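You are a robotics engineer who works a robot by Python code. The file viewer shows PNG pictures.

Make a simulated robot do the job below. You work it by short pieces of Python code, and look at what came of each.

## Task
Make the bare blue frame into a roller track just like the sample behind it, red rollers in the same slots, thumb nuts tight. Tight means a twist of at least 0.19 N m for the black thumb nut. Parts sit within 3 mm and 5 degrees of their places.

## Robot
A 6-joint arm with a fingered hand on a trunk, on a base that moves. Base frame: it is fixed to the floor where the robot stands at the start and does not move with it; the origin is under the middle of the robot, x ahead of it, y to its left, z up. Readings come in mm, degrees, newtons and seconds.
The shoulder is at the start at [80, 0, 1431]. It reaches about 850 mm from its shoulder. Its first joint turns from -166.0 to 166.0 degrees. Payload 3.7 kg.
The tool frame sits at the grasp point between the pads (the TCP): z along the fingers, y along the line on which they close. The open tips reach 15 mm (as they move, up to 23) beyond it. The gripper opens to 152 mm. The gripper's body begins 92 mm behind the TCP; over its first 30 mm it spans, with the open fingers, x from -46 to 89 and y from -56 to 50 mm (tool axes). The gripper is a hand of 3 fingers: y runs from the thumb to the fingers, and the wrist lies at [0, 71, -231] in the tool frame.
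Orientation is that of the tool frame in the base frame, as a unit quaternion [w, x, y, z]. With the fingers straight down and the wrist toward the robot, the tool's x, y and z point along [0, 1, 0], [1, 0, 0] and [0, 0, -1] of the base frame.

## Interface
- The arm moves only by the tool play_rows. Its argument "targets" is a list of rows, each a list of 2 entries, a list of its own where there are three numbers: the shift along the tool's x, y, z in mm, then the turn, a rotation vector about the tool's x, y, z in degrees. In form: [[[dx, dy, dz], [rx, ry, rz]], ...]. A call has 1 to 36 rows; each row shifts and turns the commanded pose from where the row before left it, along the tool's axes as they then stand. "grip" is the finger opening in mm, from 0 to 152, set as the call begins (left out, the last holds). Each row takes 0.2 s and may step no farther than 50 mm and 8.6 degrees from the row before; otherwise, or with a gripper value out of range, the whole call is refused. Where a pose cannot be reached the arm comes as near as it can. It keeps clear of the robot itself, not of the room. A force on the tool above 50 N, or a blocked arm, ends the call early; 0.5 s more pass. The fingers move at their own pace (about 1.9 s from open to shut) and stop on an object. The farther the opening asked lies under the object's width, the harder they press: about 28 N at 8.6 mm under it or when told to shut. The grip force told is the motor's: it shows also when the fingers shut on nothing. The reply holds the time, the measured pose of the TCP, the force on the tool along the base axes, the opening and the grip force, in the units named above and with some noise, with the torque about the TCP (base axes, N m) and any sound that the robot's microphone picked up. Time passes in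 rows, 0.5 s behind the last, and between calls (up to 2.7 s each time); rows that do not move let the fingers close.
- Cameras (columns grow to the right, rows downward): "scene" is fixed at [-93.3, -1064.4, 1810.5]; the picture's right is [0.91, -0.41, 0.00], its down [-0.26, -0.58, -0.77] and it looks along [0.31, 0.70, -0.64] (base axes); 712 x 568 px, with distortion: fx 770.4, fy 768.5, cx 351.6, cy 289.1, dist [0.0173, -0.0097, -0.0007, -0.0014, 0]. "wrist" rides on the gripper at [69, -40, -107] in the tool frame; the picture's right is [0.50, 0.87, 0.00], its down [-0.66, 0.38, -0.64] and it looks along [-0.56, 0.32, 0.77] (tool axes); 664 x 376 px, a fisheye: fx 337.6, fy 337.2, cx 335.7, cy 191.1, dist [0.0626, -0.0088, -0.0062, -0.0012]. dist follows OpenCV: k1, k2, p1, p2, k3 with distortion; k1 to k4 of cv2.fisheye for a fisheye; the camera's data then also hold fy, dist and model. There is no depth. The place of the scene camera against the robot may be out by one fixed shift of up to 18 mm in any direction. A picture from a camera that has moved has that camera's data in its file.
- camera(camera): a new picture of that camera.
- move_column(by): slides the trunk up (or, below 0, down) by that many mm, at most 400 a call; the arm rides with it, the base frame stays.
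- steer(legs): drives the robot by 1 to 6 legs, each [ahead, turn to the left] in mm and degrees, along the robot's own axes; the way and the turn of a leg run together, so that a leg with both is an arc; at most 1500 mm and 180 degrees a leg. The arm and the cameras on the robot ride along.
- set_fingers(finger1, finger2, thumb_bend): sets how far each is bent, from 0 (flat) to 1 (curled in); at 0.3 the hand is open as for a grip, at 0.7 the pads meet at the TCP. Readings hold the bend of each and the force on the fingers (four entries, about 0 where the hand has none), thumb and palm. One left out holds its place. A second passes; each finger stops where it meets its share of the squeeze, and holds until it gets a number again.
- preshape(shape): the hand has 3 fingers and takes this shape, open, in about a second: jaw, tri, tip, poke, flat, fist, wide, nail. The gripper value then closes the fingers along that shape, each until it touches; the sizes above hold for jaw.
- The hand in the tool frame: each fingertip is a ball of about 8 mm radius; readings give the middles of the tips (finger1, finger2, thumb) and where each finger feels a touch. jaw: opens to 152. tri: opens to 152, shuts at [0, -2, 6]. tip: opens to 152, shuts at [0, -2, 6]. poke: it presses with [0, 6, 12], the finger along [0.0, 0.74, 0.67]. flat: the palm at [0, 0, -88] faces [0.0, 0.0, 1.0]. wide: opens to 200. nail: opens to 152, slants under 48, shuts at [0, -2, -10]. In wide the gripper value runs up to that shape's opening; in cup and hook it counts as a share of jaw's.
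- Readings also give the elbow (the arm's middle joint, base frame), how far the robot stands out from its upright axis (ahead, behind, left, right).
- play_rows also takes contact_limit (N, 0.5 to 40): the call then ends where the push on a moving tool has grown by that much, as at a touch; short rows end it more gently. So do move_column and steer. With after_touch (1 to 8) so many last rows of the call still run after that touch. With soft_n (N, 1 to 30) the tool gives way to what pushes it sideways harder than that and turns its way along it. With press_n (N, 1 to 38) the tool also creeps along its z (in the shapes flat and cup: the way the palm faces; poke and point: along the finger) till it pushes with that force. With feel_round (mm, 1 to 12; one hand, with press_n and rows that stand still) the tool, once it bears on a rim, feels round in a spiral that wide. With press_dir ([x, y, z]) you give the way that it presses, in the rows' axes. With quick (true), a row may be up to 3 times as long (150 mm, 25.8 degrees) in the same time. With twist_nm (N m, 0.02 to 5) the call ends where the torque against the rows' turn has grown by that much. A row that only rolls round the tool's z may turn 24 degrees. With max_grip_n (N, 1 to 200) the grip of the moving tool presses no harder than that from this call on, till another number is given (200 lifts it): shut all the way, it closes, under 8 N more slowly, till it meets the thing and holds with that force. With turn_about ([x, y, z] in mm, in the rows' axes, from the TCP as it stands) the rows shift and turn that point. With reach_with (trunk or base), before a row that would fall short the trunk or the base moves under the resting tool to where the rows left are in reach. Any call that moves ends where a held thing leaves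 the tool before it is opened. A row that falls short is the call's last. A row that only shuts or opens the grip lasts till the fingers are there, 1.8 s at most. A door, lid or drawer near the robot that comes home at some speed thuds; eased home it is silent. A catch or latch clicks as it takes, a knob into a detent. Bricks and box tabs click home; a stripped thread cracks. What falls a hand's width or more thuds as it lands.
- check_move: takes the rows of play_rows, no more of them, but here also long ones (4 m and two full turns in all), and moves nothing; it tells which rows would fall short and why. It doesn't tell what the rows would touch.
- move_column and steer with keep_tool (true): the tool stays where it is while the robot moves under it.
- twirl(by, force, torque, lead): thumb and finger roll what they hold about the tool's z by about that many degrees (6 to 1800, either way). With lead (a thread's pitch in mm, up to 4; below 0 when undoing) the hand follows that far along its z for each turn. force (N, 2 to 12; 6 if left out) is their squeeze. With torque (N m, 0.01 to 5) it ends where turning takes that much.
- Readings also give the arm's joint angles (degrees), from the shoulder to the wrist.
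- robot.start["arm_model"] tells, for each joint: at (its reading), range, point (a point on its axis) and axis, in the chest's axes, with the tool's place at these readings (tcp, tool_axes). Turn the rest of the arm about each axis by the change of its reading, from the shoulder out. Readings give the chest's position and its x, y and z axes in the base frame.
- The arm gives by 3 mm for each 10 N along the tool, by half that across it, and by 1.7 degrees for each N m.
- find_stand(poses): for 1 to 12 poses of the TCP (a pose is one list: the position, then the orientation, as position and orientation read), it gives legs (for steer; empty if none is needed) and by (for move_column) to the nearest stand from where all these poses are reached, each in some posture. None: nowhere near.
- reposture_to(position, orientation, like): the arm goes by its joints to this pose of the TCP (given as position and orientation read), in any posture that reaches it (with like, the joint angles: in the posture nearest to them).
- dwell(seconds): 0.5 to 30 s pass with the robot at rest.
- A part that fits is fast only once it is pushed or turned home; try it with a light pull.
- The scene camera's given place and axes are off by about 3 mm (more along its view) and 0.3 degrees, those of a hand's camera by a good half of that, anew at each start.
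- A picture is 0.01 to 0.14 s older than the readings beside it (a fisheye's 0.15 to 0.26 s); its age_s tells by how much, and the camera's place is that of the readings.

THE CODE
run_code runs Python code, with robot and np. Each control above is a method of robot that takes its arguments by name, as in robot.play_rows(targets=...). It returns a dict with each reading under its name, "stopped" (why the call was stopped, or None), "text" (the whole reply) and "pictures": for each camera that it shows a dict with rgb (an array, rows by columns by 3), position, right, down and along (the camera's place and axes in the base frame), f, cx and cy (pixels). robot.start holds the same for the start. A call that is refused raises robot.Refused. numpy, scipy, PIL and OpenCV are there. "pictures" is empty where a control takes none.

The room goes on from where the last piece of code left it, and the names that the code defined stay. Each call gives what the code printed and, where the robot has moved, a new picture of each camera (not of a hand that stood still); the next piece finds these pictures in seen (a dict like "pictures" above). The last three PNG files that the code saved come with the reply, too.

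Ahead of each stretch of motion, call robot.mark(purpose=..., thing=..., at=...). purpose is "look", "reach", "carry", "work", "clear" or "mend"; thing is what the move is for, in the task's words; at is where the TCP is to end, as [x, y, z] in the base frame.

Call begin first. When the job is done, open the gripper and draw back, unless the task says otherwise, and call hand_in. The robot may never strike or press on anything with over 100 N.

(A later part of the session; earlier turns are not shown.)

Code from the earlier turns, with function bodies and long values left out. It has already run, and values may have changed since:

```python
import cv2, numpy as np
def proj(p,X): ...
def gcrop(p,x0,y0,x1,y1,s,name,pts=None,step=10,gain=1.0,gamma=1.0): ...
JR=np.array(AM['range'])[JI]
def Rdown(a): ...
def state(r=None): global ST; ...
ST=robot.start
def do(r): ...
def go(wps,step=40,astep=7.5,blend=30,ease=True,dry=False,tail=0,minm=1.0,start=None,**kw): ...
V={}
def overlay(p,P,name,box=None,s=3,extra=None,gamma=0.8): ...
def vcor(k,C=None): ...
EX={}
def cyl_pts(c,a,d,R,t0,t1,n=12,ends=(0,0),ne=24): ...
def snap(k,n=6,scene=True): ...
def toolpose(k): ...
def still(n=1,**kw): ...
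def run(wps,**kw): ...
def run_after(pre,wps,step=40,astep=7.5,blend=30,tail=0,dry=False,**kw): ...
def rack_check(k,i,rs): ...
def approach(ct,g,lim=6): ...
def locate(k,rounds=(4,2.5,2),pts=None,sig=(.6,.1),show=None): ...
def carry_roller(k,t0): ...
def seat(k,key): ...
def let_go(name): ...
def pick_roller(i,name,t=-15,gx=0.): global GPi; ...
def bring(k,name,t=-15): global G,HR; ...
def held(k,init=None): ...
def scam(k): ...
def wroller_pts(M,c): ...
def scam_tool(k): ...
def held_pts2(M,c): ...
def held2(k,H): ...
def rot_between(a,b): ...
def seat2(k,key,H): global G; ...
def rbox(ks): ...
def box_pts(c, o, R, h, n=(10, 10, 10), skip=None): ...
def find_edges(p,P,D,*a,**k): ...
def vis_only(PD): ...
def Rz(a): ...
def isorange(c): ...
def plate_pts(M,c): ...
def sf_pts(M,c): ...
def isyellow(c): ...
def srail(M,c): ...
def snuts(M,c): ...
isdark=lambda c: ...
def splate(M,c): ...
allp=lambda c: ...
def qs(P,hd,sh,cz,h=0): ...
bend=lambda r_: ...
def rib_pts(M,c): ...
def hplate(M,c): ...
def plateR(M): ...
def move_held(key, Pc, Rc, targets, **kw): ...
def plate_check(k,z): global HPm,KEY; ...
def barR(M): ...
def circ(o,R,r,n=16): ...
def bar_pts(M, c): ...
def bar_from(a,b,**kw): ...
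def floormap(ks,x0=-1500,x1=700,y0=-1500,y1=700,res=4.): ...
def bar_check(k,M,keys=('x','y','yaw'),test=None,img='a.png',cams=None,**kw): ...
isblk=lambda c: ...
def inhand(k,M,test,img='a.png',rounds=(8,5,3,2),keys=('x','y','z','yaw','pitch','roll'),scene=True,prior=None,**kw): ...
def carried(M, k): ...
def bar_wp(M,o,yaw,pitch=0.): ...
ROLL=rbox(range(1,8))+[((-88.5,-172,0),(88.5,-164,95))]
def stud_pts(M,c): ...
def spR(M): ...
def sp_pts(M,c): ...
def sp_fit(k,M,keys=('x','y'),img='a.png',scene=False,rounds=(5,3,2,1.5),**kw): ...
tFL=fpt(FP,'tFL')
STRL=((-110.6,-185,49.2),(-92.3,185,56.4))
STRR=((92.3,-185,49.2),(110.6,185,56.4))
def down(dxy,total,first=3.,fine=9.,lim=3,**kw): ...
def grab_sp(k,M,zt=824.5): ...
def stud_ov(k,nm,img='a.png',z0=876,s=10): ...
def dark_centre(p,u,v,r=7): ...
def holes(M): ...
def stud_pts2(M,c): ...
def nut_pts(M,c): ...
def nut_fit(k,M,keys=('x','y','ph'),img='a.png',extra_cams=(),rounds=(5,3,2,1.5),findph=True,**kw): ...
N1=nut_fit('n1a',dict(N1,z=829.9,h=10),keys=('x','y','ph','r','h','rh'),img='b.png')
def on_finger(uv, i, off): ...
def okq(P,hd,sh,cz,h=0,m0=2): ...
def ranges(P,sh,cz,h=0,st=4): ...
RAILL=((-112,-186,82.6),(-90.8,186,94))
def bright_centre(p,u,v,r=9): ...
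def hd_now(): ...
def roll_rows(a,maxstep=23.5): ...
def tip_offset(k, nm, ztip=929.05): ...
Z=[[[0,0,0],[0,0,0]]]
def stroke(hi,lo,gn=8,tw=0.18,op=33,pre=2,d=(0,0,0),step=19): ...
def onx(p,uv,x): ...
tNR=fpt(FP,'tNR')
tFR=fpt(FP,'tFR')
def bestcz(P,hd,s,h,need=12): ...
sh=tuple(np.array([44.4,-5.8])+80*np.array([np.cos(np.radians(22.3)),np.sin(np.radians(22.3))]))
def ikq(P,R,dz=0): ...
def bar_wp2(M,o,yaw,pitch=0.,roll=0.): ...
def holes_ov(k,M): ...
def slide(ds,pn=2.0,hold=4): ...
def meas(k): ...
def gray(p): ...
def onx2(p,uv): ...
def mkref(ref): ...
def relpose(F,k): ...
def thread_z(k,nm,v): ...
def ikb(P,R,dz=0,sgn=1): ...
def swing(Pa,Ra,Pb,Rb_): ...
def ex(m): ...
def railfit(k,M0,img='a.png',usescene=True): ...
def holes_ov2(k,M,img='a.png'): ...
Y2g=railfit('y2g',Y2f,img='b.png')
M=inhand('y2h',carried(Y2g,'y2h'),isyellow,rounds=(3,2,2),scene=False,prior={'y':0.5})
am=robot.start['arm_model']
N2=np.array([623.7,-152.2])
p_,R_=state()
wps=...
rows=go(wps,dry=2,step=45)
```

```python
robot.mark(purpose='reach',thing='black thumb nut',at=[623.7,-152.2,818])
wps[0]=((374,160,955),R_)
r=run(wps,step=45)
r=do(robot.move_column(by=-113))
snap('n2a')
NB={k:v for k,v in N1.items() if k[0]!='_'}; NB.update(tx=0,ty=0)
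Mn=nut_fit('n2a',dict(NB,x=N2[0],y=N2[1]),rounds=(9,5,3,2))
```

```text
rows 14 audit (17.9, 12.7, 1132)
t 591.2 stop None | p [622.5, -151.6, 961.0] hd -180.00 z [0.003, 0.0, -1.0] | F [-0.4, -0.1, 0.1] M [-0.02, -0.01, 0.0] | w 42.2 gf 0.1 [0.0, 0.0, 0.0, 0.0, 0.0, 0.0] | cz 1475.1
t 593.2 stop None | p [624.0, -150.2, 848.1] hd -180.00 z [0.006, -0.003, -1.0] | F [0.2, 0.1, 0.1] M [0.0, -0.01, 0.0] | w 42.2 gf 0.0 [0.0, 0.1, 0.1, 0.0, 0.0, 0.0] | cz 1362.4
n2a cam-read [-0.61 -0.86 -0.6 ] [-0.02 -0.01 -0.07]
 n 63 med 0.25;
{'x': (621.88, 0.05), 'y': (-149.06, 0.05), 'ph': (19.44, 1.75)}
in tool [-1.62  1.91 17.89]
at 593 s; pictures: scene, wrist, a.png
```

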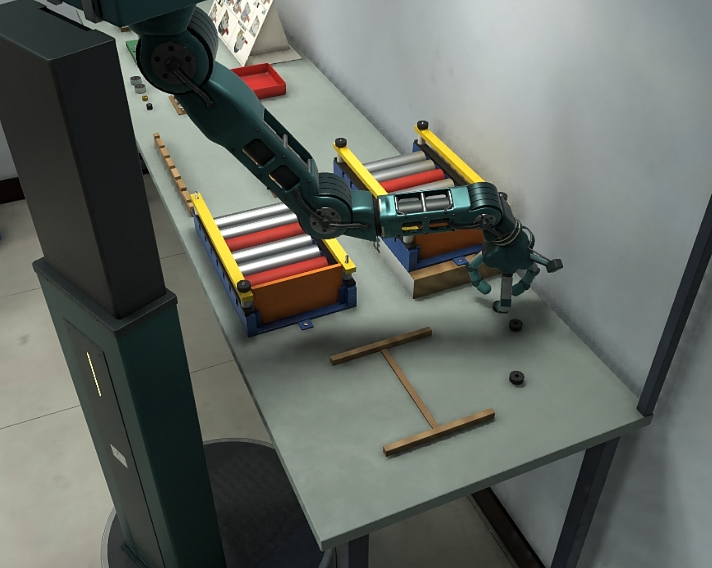

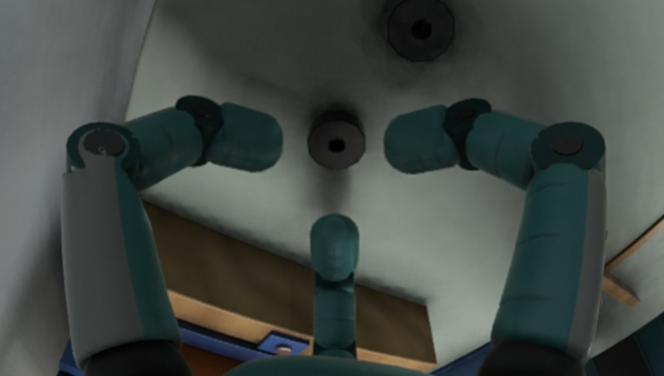

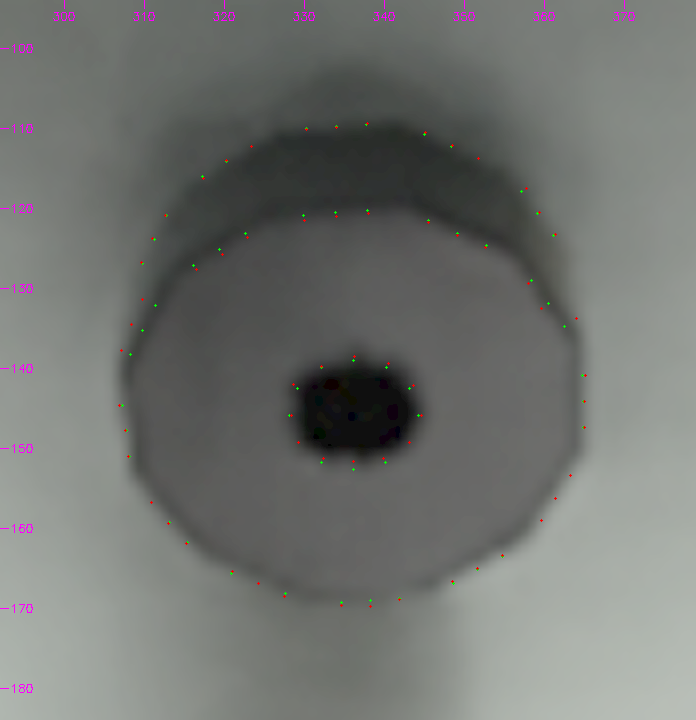

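```python
def pick_nut(M,key):
    p_,R_=state(); g=M['_g']; tz=R_[:,2]
    d=R_@np.array([g[0],g[1],0]); h=p_[2]-820.5
    rows=[[[g[0],g[1],h*0.4],[0,0,0]],[[0,0,h*0.35],[0,0,0]],[[0,0,h*0.25],[0,0,0]]]+[[[0,0,1.7],[0,0,0]]]*3
    r=do(robot.play_rows(targets=rows,grip=37,contact_limit=3))
    assert r['position'][2]<820,r['position']
    r=still(5,grip=0,max_grip_n=6,press_n=3); print(ST['fingertips'],ST['finger forces'])
    assert 17<r['gripper_width']<26
pick_nut(Mn,'n2a')
robot.mark(purpose='carry',thing='black thumb nut',at=[tNR[0],tNR[1],916])
r=do(robot.play_rows(targets=[[[0,0,-6],[0,0,0]],[[0,0,-8],[0,0,0]],[[0,0,-8],[0,0,0]]]+Z))
print(ST['fingertips'],ST['finger forces'])
snap('n2b')
p_,R_=toolpose('n2b'); c=p_+R_@np.array([0,0,-13.5])
Mn2=nut_fit('n2b',dict(NB,x=c[0],y=c[1],z=c[2],r=12.7,h=10),keys=('x','y','z','ph','tx','ty'),prior={'z':2,'tx':3,'ty':3})
```

```text
t 595.5 stop stopped in row 6: the force on the tool changed by as much as was asked; the commanded pose now lies on the row's line, as far along as the tool got | p [621.0, -148.2, 819.5] hd -180.00 z [0.004, -0.001, -1.0] | F [1.0, 0.4, 1.1] M [-0.02, -0.02, -0.01] | w 36.3 gf 0.0 [0.0, 0.7, 0.1, 0.1, 0.1, 0.0] | cz 1362.4
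t 597.5 stop None | p [622.5, -149.4, 817.1] hd -180.00 z [0.006, -0.003, -1.0] | F [-0.2, -0.6, 3.0] M [0.0, 0.01, 0.0] | w 22.1 gf 6.1 [5.5, 5.4, 0.0, 0.0, 5.7, 0.0] | cz 1362.5
[[14.3, 9.0, -10.8], [-15.5, 8.7, -11.2], [-0.5, -18.7, -11.4]] [5.5, 5.4, 0.0, 0.0, 5.7, 0.0]
t 598.5 stop None | p [620.2, -148.8, 837.1] hd -180.00 z [0.006, -0.003, -1.0] | F [-0.5, 0.4, -0.4] M [0.01, 0.0, -0.02] | w 21.8 gf 6.3 [4.4, 4.0, 0.1, 0.1, 4.6, 0.1] | cz 1362.4
[[14.3, 9.0, -10.8], [-15.5, 8.7, -11.2], [-0.5, -18.7, -11.4]] [4.4, 4.0, 0.1, 0.1, 4.6, 0.1]
n2b cam-read [0.11 0.64 0.49] [-0.   -0.01 -0.07]
 n 42 med 0.13;
{'x': (621.01, 0.13), 'y': (-147.93, 0.22), 'z': (852.55, 0.33), 'ph': (-6.37, 1.77), 'tx': (-1.01, 0.67), 'ty': (0.98, 0.59)}
in tool [ -0.51  -0.84 -15.2 ]
at 599 s; pictures: scene, wrist, a.png
```

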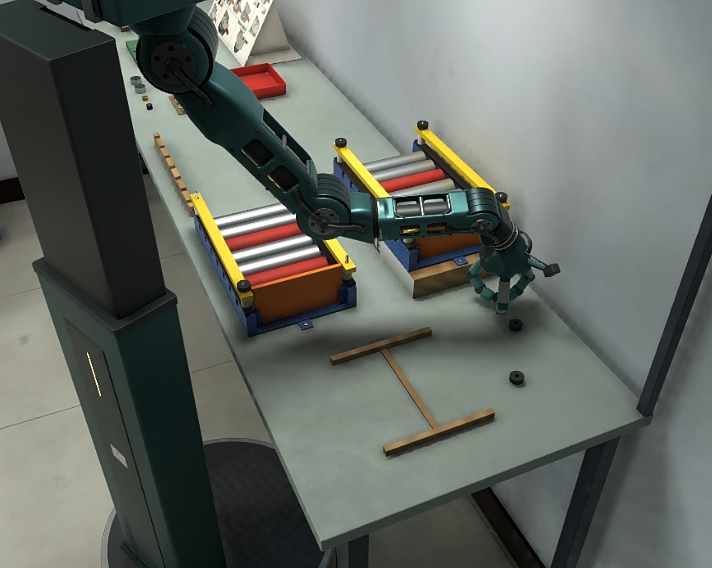

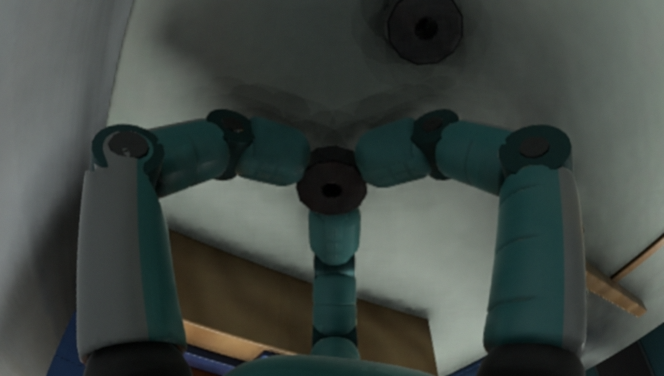

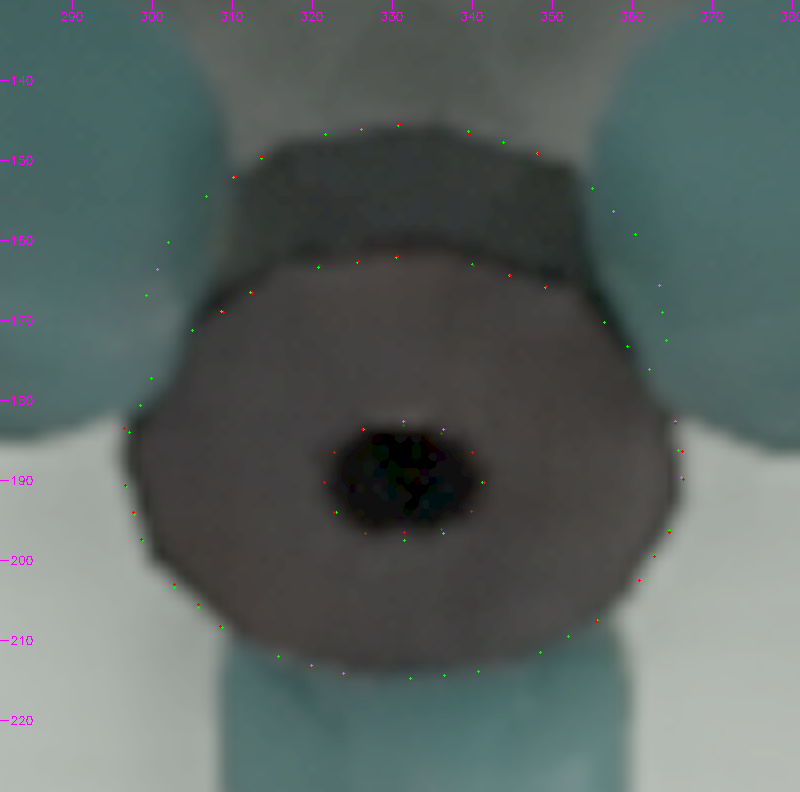

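```python
r=do(robot.move_column(by=113))
GN=np.array([-0.55,-0.85,-15.0])
def nut_tcp(t,hd,z): 
    R=Rdown(hd); return (np.array([t[0],t[1],z])-R@np.array([GN[0],GN[1],0]),R)
wps=[((450,-140,958),Rdown(212)),((372,-35,952),Rdown(250)),nut_tcp(tNR,256,934)]
rows=go(wps,dry=2,step=42)
r=run(wps,step=42,tail=2)
snap('n2c'); RAILR=RAILL.copy() if isinstance(RAILL,np.ndarray) else RAILL
print(RAILL,STRR,STRL)
```

```text
t 600.4 stop None | p [621.4, -149.2, 950.4] hd -180.00 z [0.004, -0.001, -1.0] | F [-0.7, 0.0, 0.1] M [0.03, -0.04, 0.0] | w 21.5 gf 6.1 [4.8, 4.6, 0.0, 0.0, 4.9, 0.0] | cz 1475.7
[ 609. -149.  951.] tilt 0 [ 45.  28.  67.  18. -59. 151.]
[ 584. -147.  952.] tilt 0 [ 47.  24.  74.  22. -64. 145.]
[ 547. -145.  954.] tilt 0 [ 49.  19.  83.  26. -71. 137.]
[ 510. -143.  955.] tilt 0 [ 53.  14.  91.  31. -79. 130.]
[ 474. -141.  957.] tilt 0 [ 56.  10.  97.  34. -86. 123.]
[ 447. -131.  957.] tilt 0 [ 58.   7. 101.  37. -91. 117.]
[ 431. -114.  957.] tilt 0 [ 57.   4. 104.  39. -96. 112.]
[416. -95. 955.] tilt 0 [ 56.   2. 107.  40. -99. 108.]
[402. -76. 954.] tilt 0 [  55.   -0.  109.   41. -103.  104.]
[388. -56. 953.] tilt 0 [  53.   -3.  111.   42. -106.  100.]
[375. -35. 950.] tilt 0 [  50.   -5.  113.   42. -108.   96.]
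[369. -17. 941.] tilt 0 [  47.   -7.  113.   42. -108.   94.]
[367.  -6. 934.] tilt 0 [  45.   -7.  112.   42. -107.   93.]
rows 13 audit (6.7, 8.9, 1133)
rows 13 audit (6.7, 8.9, 1133)
t 603.9 stop None | p [364.8, -5.5, 934.9] hd -104.14 z [-0.002, 0.0, -1.0] | F [-0.6, -0.1, 0.2] M [0.02, -0.03, -0.02] | w 20.6 gf 6.1 [4.9, 4.1, 0.0, 0.1, 4.9, 0.0] | cz 1475.7
n2c cam-read [ 0.06 -0.15 -0.85] [-0.06  0.11 -0.11]
((-112, -186, 82.6), (-90.8, 186, 94)) ((92.3, -185, 49.2), (110.6, 185, 56.4)) ((-110.6, -185, 49.2), (-92.3, 185, 56.4))
at 604 s; pictures: scene, wrist
```

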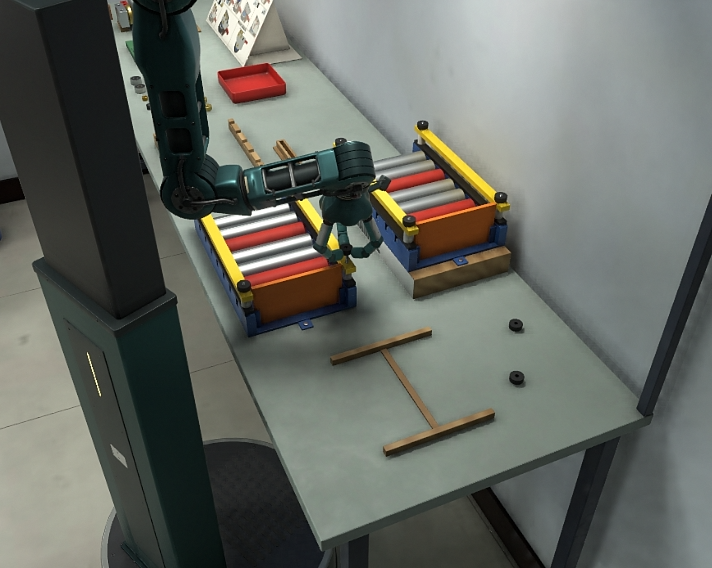

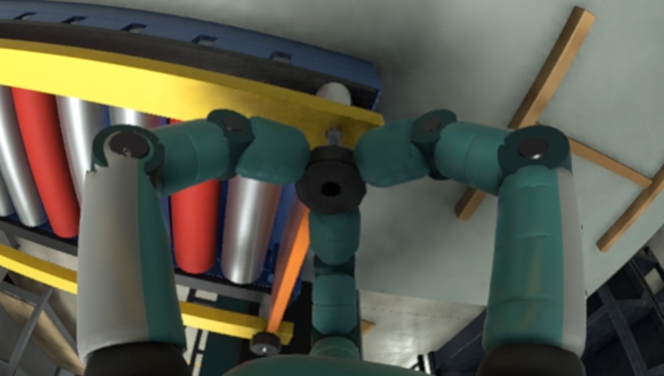

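```python
RAILR=((90.8,-186,82.6),(112,186,94))
def nut_vs_stud(k,t,M0,img='a.png',loc=True):
    if loc: EX[k]=ROLL+[STRL,RAILL,STRR,RAILR]; locate(k,sig=(1.2,.15),show='b.png')
    p_,R_=toolpose(k); c=p_+R_@M0['_g']
    M=nut_fit(k,dict(NB,x=c[0],y=c[1],z=c[2],r=12.7,h=10),keys=('x','y','z','ph','tx','ty'),prior={'z':1,'tx':3,'ty':3},img='t.png')
    p=vcor(k); print('nut - stud',np.array([M['x'],M['y'],M['z']])-t,'tool',p_)
    P=np.vstack([vis_only(nut_pts(M,p['position'])),cyl_pts(p['position'],(t[0],t[1],913.6),(0,0,1),3,0,15.4,n=8,ends=(1,2))[0],circ(np.array([t[0],t[1],913.6]),np.eye(3),3.3)[0]])
    u=proj(p,[[t[0],t[1],925]])[0].astype(int); overlay(p,P,img,(u[0]-45,u[1]-45,u[0]+45,u[1]+65),8,gamma=0.55)
    return M
Mn3=nut_vs_stud('n2c',tNR,Mn2)
```

```text
n2c edges 44 med 0.40 view [0.12 0.34 0.83 0.07 0.04 0.01]
 n 40 med 0.19;
{'x': (364.23, 0.25), 'y': (-4.62, 0.09), 'z': (949.04, 0.34), 'ph': (9.71, 1.84), 'tx': (-0.23, 0.56), 'ty': (0.61, 0.81)}
in tool [ -0.34  -1.29 -15.07]
nut - stud [-2.32  0.62 19.99] tool [364.24  -5.96 933.97]
at 604 s; pictures: b.png, t.png, a.png
```

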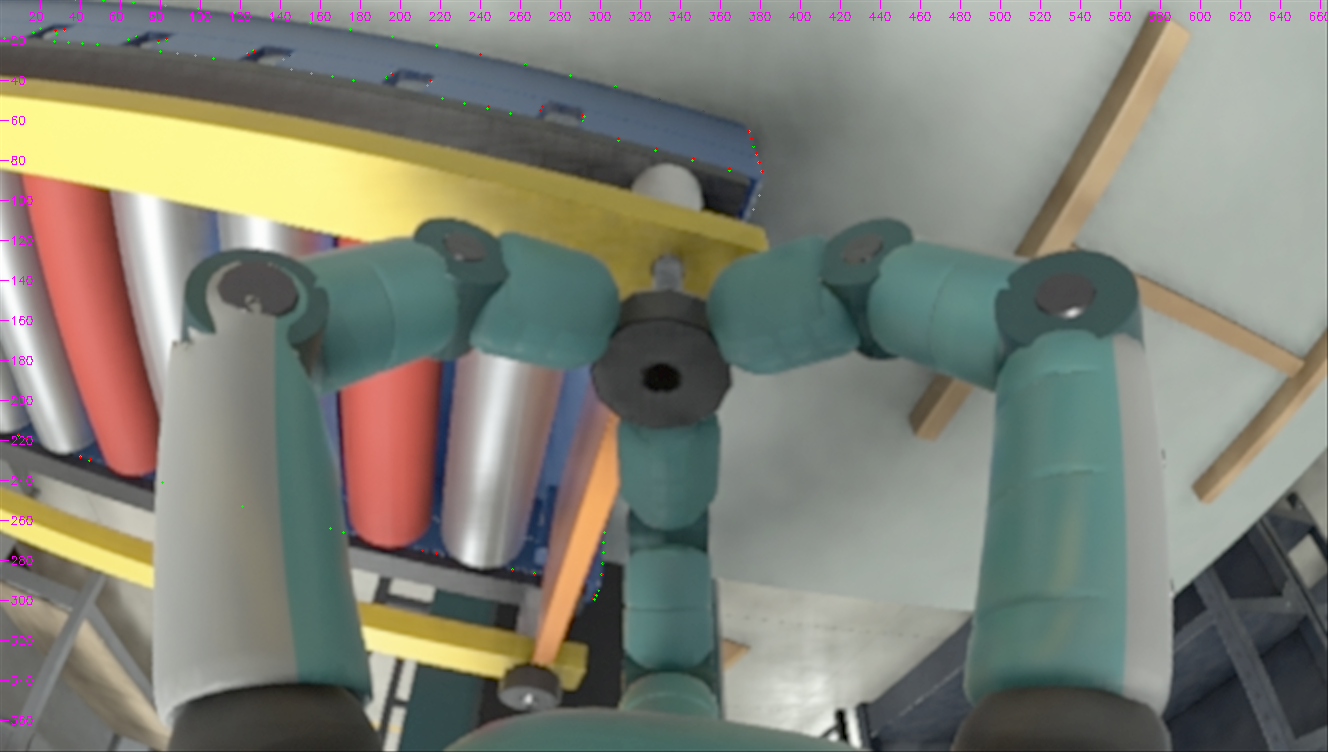

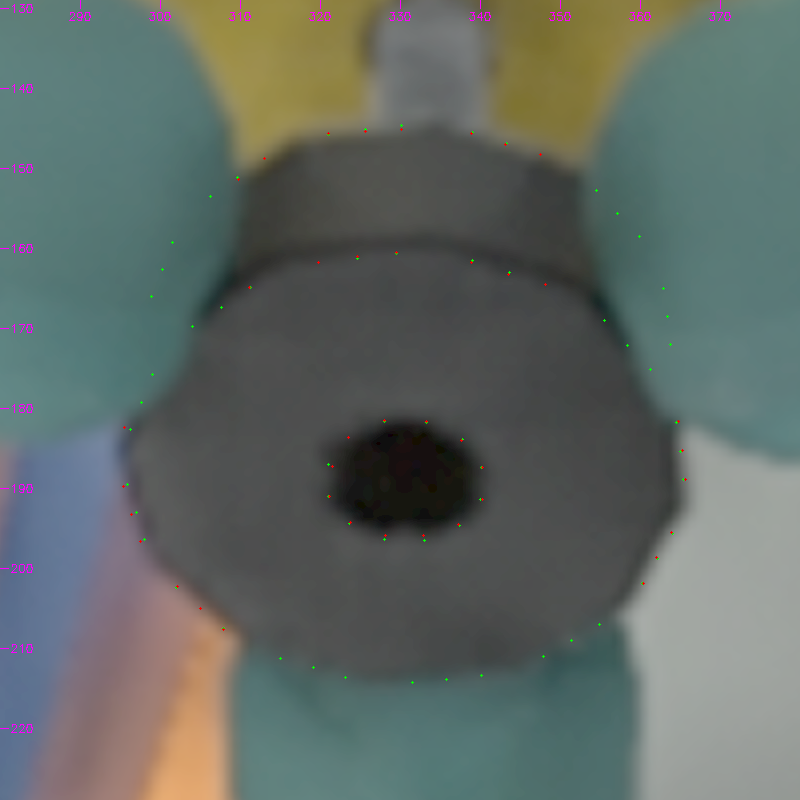

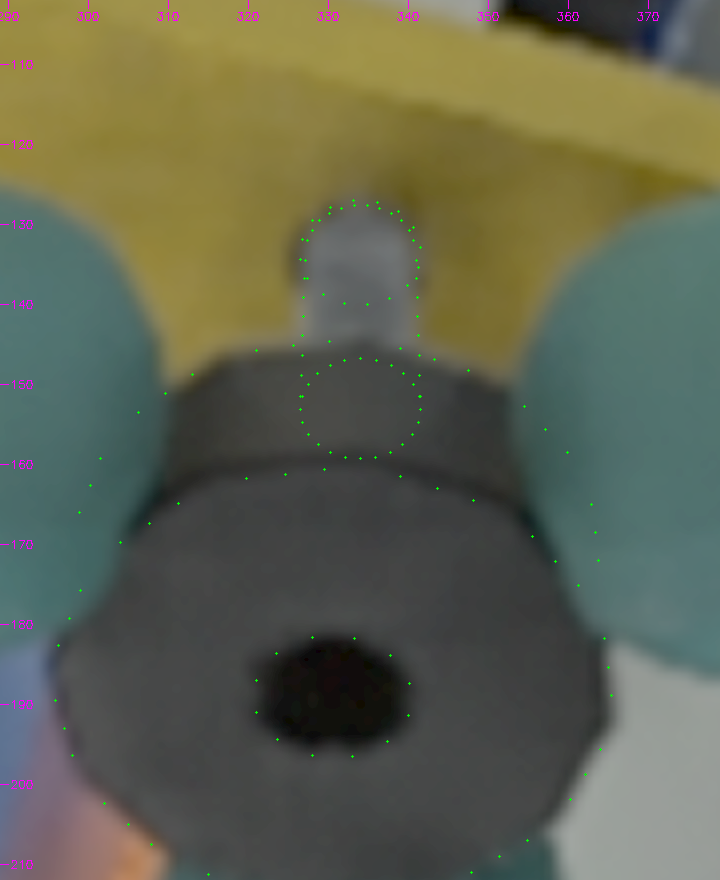

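```python
Rt=state()[1]
W=lambda d:[(Rt.T@np.array(d,float)).tolist(),[0,0,0]]
rows=[W((2.3,-0.45,-1.5)),W((0,0,-1.5))]+[W((0,0,-2.0))]*3+[W((0,0,-2.5))]*4+[W((0,0,-1.5))]
r=do(robot.play_rows(targets=rows,contact_limit=3))
print(ST['fingertips'],ST['finger forces'])
```

```text
t 605.7 stop stopped in row 6: the force on the tool changed by as much as was asked; the commanded pose now lies on the row's line, as far along as the tool got | p [368.8, -7.4, 928.4] hd -104.14 z [0.0, -0.0, -1.0] | F [0.0, 0.1, 1.1] M [0.01, 0.01, -0.03] | w 20.8 gf 6.0 [4.4, 4.1, 0.1, 0.1, 4.9, 0.1] | cz 1475.7
[[15.6, 9.0, -9.3], [-15.1, 9.4, -11.1], [0.0, -18.5, -10.0]] [4.4, 4.1, 0.1, 0.1, 4.9, 0.1]
at 606 s; pictures: scene, wrist
```

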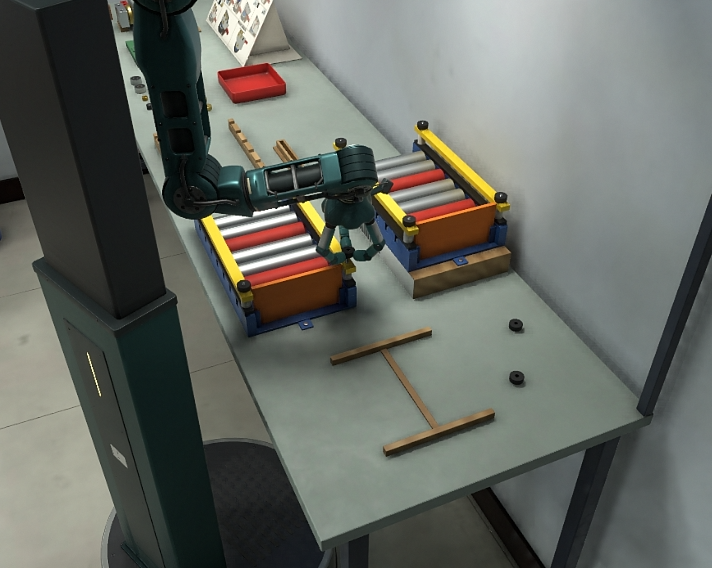

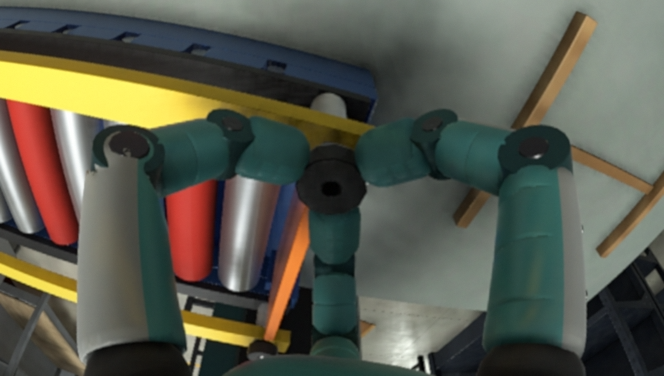

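```python
snap('n2d'); Mn4=nut_vs_stud('n2d',tNR,Mn3)
```

```text
n2d cam-read [-0.44  0.29 -0.69] [-0.09 -0.04 -0.06]
n2d edges 47 med 0.52 view [-0.06  0.71  0.28  0.09  0.03  0.04]
 n 40 med 0.16;
{'x': (367.98, 0.24), 'y': (-6.17, 0.09), 'z': (943.05, 0.34), 'ph': (9.08, 1.83), 'tx': (0.61, 0.56), 'ty': (0.55, 0.82)}
in tool [ -0.34  -1.19 -14.88]
nut - stud [ 1.44 -0.93 14.  ] tool [368.04  -7.42 928.18]
at 606 s; pictures: b.png, t.png, a.png
```

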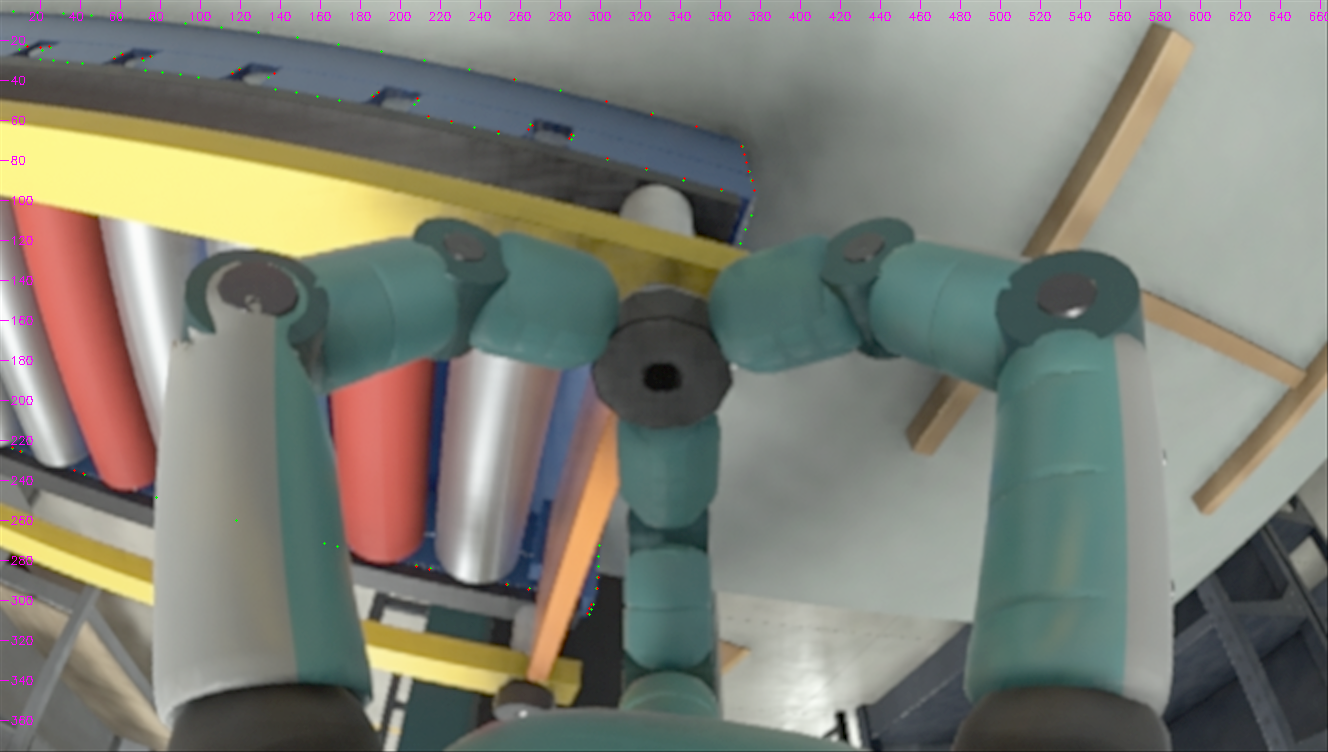

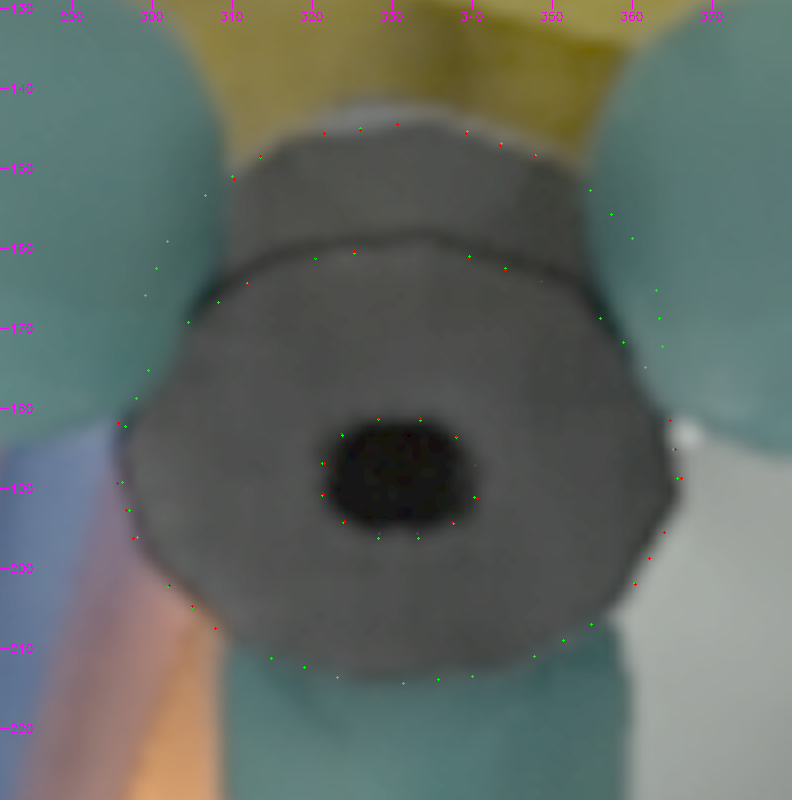

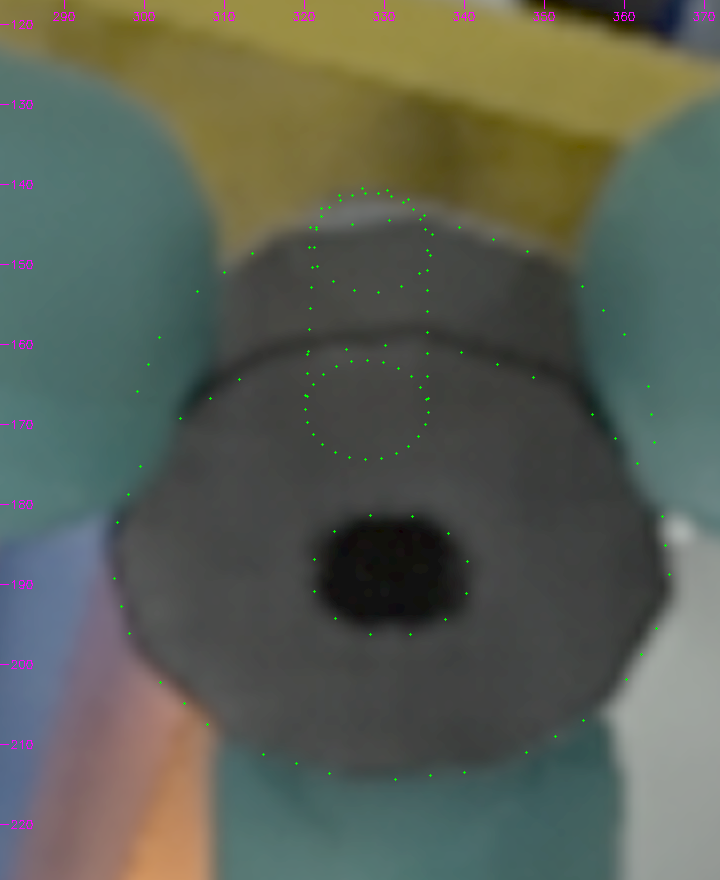

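```python
Rt=state()[1]
rows=[W((-1.2,0.8,0))]+[W((0,0,-1.5))]*3+[W((0,0,-2.2))]*4
r=do(robot.play_rows(targets=rows,contact_limit=3))
print(ST['fingertips'],ST['finger forces'])
```

```text
t 608.1 stop stopped in row 8: the force on the tool changed by as much as was asked; the commanded pose now lies on the row's line, as far along as the tool got | p [366.1, -4.9, 917.1] hd -104.14 z [0.0, -0.0, -1.0] | F [0.2, -0.5, 1.3] M [-0.02, 0.01, 0.03] | w 20.8 gf 5.8 [4.7, 4.2, 0.0, 0.1, 5.2, 0.0] | cz 1475.7
[[15.6, 9.0, -9.3], [-14.6, 8.6, -9.7], [0.0, -18.5, -10.0]] [4.7, 4.2, 0.0, 0.1, 5.2, 0.0]
at 608 s; pictures: scene, wrist
```

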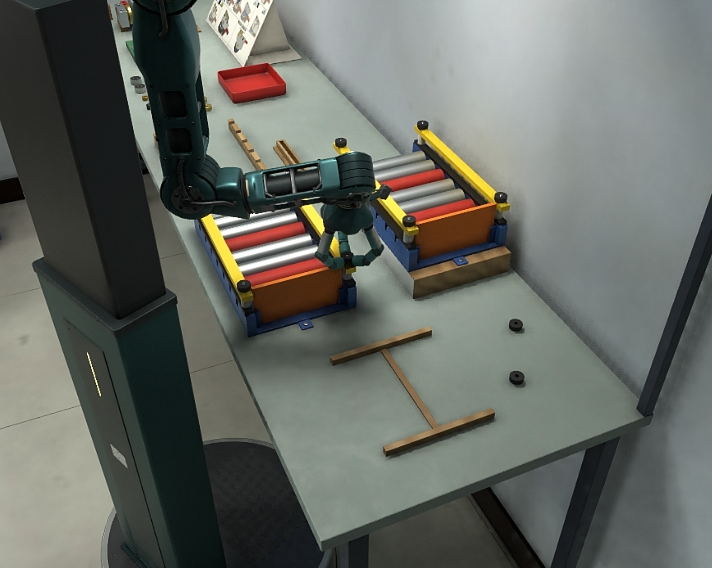

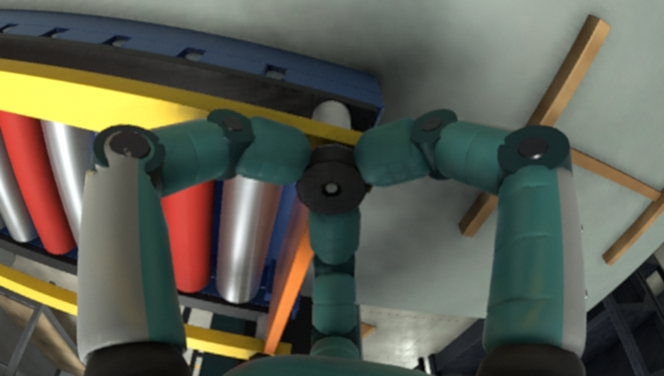

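```python
robot.mark(purpose='work',thing='black thumb nut',at=[tNR[0],tNR[1],915])
r=do(robot.play_rows(targets=roll_rows(70,12),press_n=2.5,twist_nm=0.15))
print(ST['fingertips'],ST['finger forces'],ST["joints allow a turn about the tool's z of"],ST['joint angles'])
```

```text
t 609.8 stop None | p [365.9, -6.2, 915.8] hd -174.00 z [-0.001, 0.001, -1.0] | F [-3.5, 1.5, 1.9] M [-0.03, -0.02, 0.07] | w 20.8 gf 6.6 [4.9, 5.5, 0.1, 0.0, 5.3, 0.1] | cz 1476.4
[[15.6, 9.0, -9.3], [-16.1, 9.3, -9.0], [0.0, -18.5, -10.0]] [4.9, 5.5, 0.1, 0.0, 5.3, 0.1] [0.0, -90.0] [34.0, -19.4, 0.0, 118.0, 12.8, -60.7, 160.0]
at 610 s; pictures: scene, wrist
```

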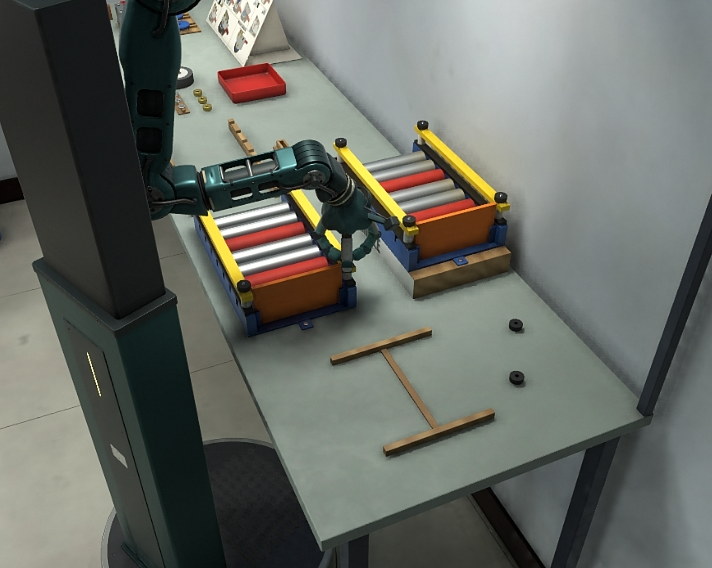

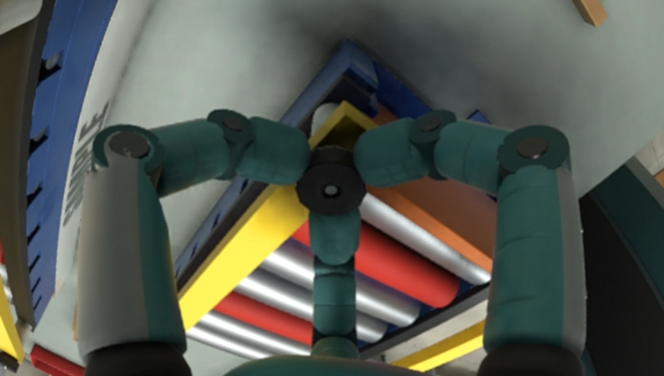

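```python
tot=70
for i in range(4):
    r=stroke(269,186,d=(-0.5,0.3,0) if i==0 else (0,0,0)); tot+=269-hd_now()%360
    if r['stopped'] or r['moment'][2]>0.11: break
print(tot)
snap('n2e',scene=False); p=V['n2e']; gcrop(p,286,130,376,225,8,'a.png',gamma=0.55)
```

```text
t 614.8 [367.1, -4.7, 916.2] -> [366.7, -4.8, 915.2] hd 185.6 F [-2.3, 2.9, -0.6] M [-0.02, 0.02, 0.06] w 22.2 [5.7, 6.5, 4.2] None
t 619.7 [366.6, -5.8, 916.9] -> [366.3, -5.6, 916.5] hd 185.9 F [-0.3, 1.5, 0.3] M [0.01, -0.01, 0.02] w 21.1 [5.0, 6.8, 5.1] None
t 624.7 [367.0, -6.2, 916.9] -> [366.2, -6.0, 915.1] hd 186.0 F [-2.0, 2.1, 0.1] M [-0.02, -0.03, 0.02] w 22.0 [5.3, 7.7, 3.4] None
t 629.3 [365.4, -5.4, 916.3] -> [365.2, -6.2, 914.3] hd 185.8 F [-2.3, 1.7, 0.6] M [-0.02, -0.03, 0.01] w 21.9 [4.6, 6.1, 4.3] None
402.6552989977225
n2e cam-read [ 1.23  1.22 -0.83] [ 0.03 -0.07 -0.07]
at 629 s; pictures: scene, wrist, a.png
```

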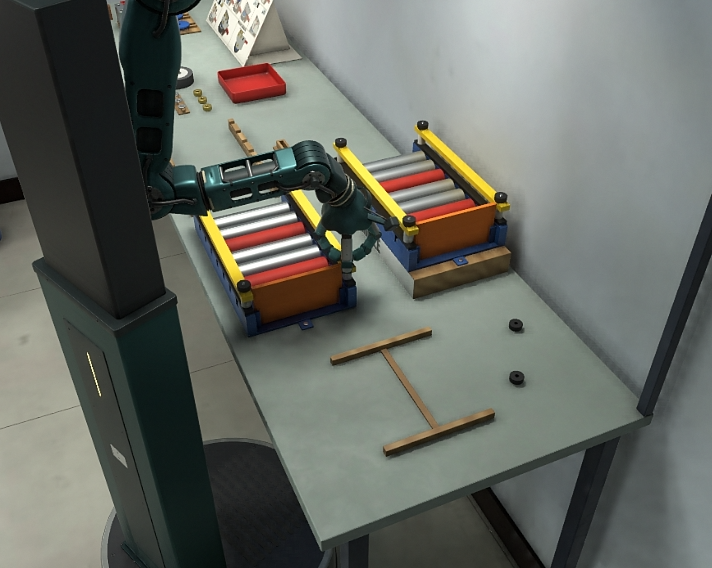

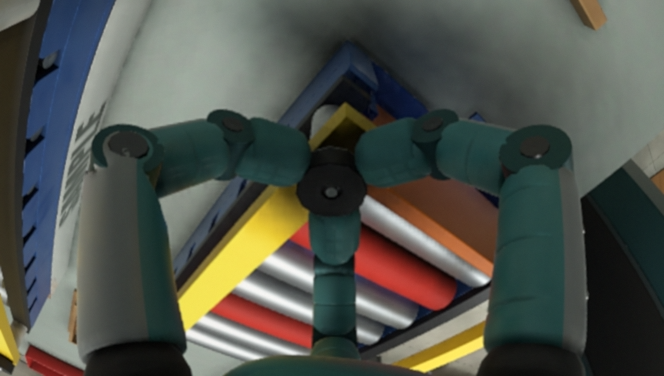

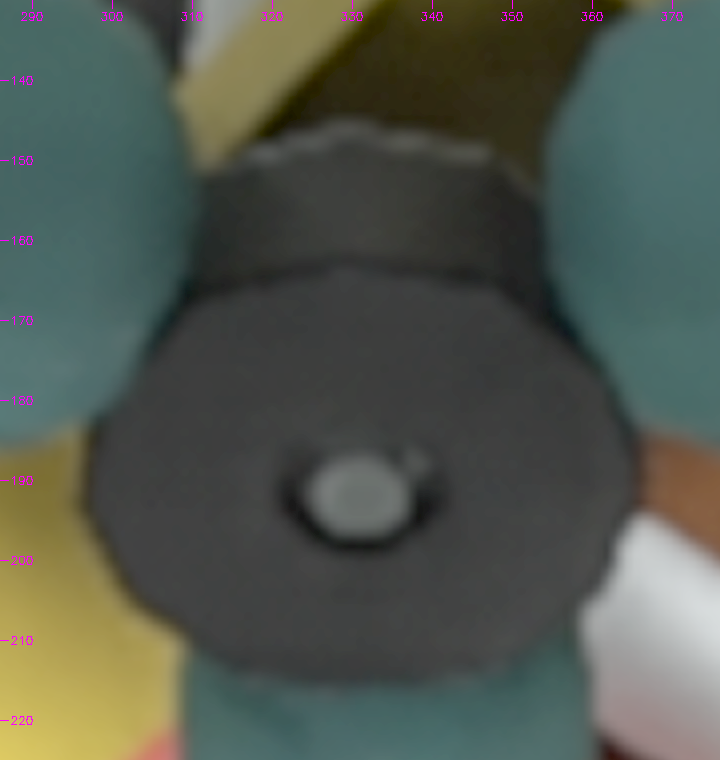

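```python
for i in range(7):
    r=stroke(269,186,d=(-0.4,0.4,-0.5) if i==0 else ((0,0,-0.5) if i==4 else (0,0,0))); tot+=269-hd_now()%360
    if r['stopped'] or r['moment'][2]>0.11: break
print(tot)
snap('n2f',scene=False); p=V['n2f']; gcrop(p,286,130,376,225,8,'a.png',gamma=0.55)
```

```text
t 634.2 [365.7, -5.7, 914.0] -> [365.3, -5.0, 914.4] hd 185.7 F [-2.3, 2.4, -0.1] M [-0.03, -0.01, 0.02] w 20.9 [5.0, 6.2, 4.7] None
t 638.9 [365.7, -5.4, 914.4] -> [365.8, -5.3, 914.5] hd 186.0 F [1.4, 1.6, 0.0] M [0.0, 0.01, 0.03] w 21.3 [5.2, 5.8, 5.0] None
t 643.5 [366.9, -4.3, 915.0] -> [366.7, -5.1, 915.2] hd 185.8 F [-0.2, 2.3, 1.2] M [-0.05, 0.01, 0.02] w 21.8 [5.7, 6.6, 5.1] None
t 648.1 [366.5, -5.7, 916.2] -> [367.6, -4.4, 914.8] hd 185.8 F [-0.1, 1.6, 0.6] M [-0.01, 0.04, 0.05] w 20.7 [6.2, 6.6, 5.1] None
t 653.1 [367.7, -4.1, 914.3] -> [365.6, -4.9, 914.6] hd 185.8 F [-1.4, 1.3, 0.8] M [-0.03, -0.01, 0.04] w 21.5 [5.0, 5.4, 4.4] None
t 657.9 [365.8, -5.5, 915.1] -> [365.5, -5.1, 914.7] hd 185.8 F [-2.8, 1.5, -0.3] M [0.0, -0.01, -0.01] w 22.2 [4.6, 6.1, 4.3] None
t 663.5 [365.8, -5.7, 914.8] -> [366.3, -5.0, 913.9] hd 185.8 F [-3.7, 2.1, -0.8] M [-0.05, -0.04, -0.01] w 21.4 [6.0, 7.4, 5.0] None
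984.957980711562
n2f cam-read [-0.76  1.29  0.2 ] [-0.05 -0.08 -0.05]
at 664 s; pictures: scene, wrist, a.png
```

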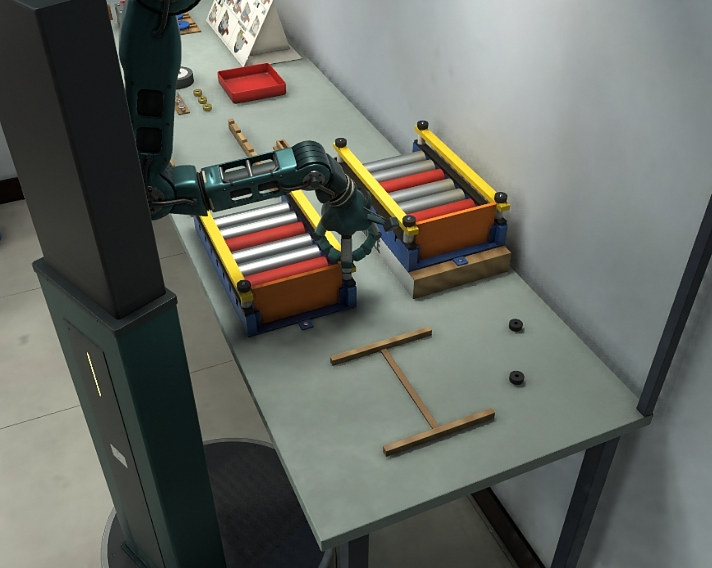

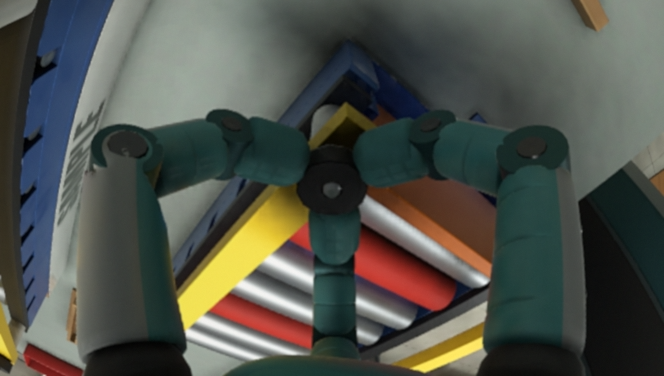

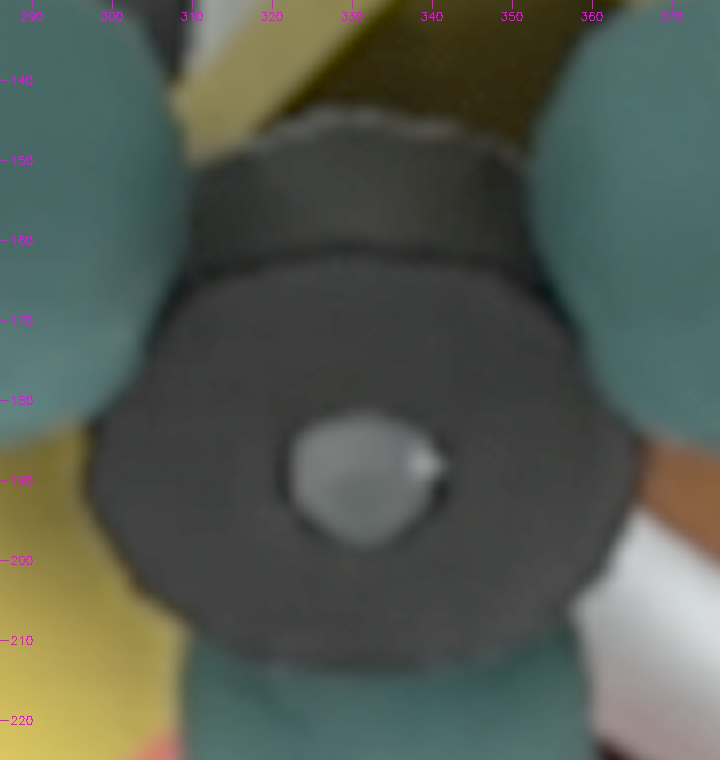

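```python
for i in range(9):
    r=stroke(269,186,d=(-0.3,0.3,0) if i==0 else (0,0,0)); tot+=269-hd_now()%360
    if r['stopped'] or r['moment'][2]>0.09: break
print(tot)
snap('n2g',scene=False); p=V['n2g']; gcrop(p,286,130,376,225,8,'a.png',gamma=0.55)
```

```text
t 669.3 [366.9, -5.6, 915.2] -> [366.5, -4.3, 913.4] hd 186.0 F [-1.4, 3.2, 0.0] M [-0.05, 0.03, 0.04] w 21.2 [5.2, 7.0, 4.6] None
t 674.2 [366.6, -4.7, 913.8] -> [366.1, -7.3, 914.0] hd 186.0 F [-2.4, -1.2, 0.3] M [-0.02, 0.0, 0.01] w 21.7 [6.6, 6.0, 3.7] None
t 678.9 [365.0, -5.4, 914.2] -> [364.9, -5.1, 913.7] hd 185.6 F [-2.1, 1.9, 0.4] M [-0.05, 0.01, 0.05] w 21.4 [4.4, 6.2, 4.6] None
t 684.2 [364.7, -3.9, 914.8] -> [365.6, -4.1, 914.0] hd 186.2 F [-0.4, 3.5, 0.7] M [-0.03, -0.04, 0.02] w 21.0 [6.1, 6.7, 6.0] None
t 688.9 [366.7, -4.8, 914.2] -> [366.5, -4.3, 913.9] hd 185.7 F [0.9, 2.6, 0.1] M [0.01, 0.0, 0.02] w 21.2 [5.6, 6.6, 5.9] None
t 693.5 [366.2, -4.9, 914.6] -> [366.7, -4.7, 913.4] hd 185.6 F [0.5, 1.8, -0.7] M [-0.01, -0.01, 0.05] w 21.1 [5.9, 6.0, 5.1] None
t 698.2 [365.8, -3.6, 914.0] -> [365.6, -3.6, 913.8] hd 185.8 F [-1.9, 1.6, 0.3] M [-0.01, -0.05, 0.13] w 20.9 [6.5, 5.8, 6.6] None
1567.099105570739
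n2g cam-read [-0.4   0.2   1.19] [-0.09 -0.08 -0.08]
at 698 s; pictures: scene, wrist, a.png
```

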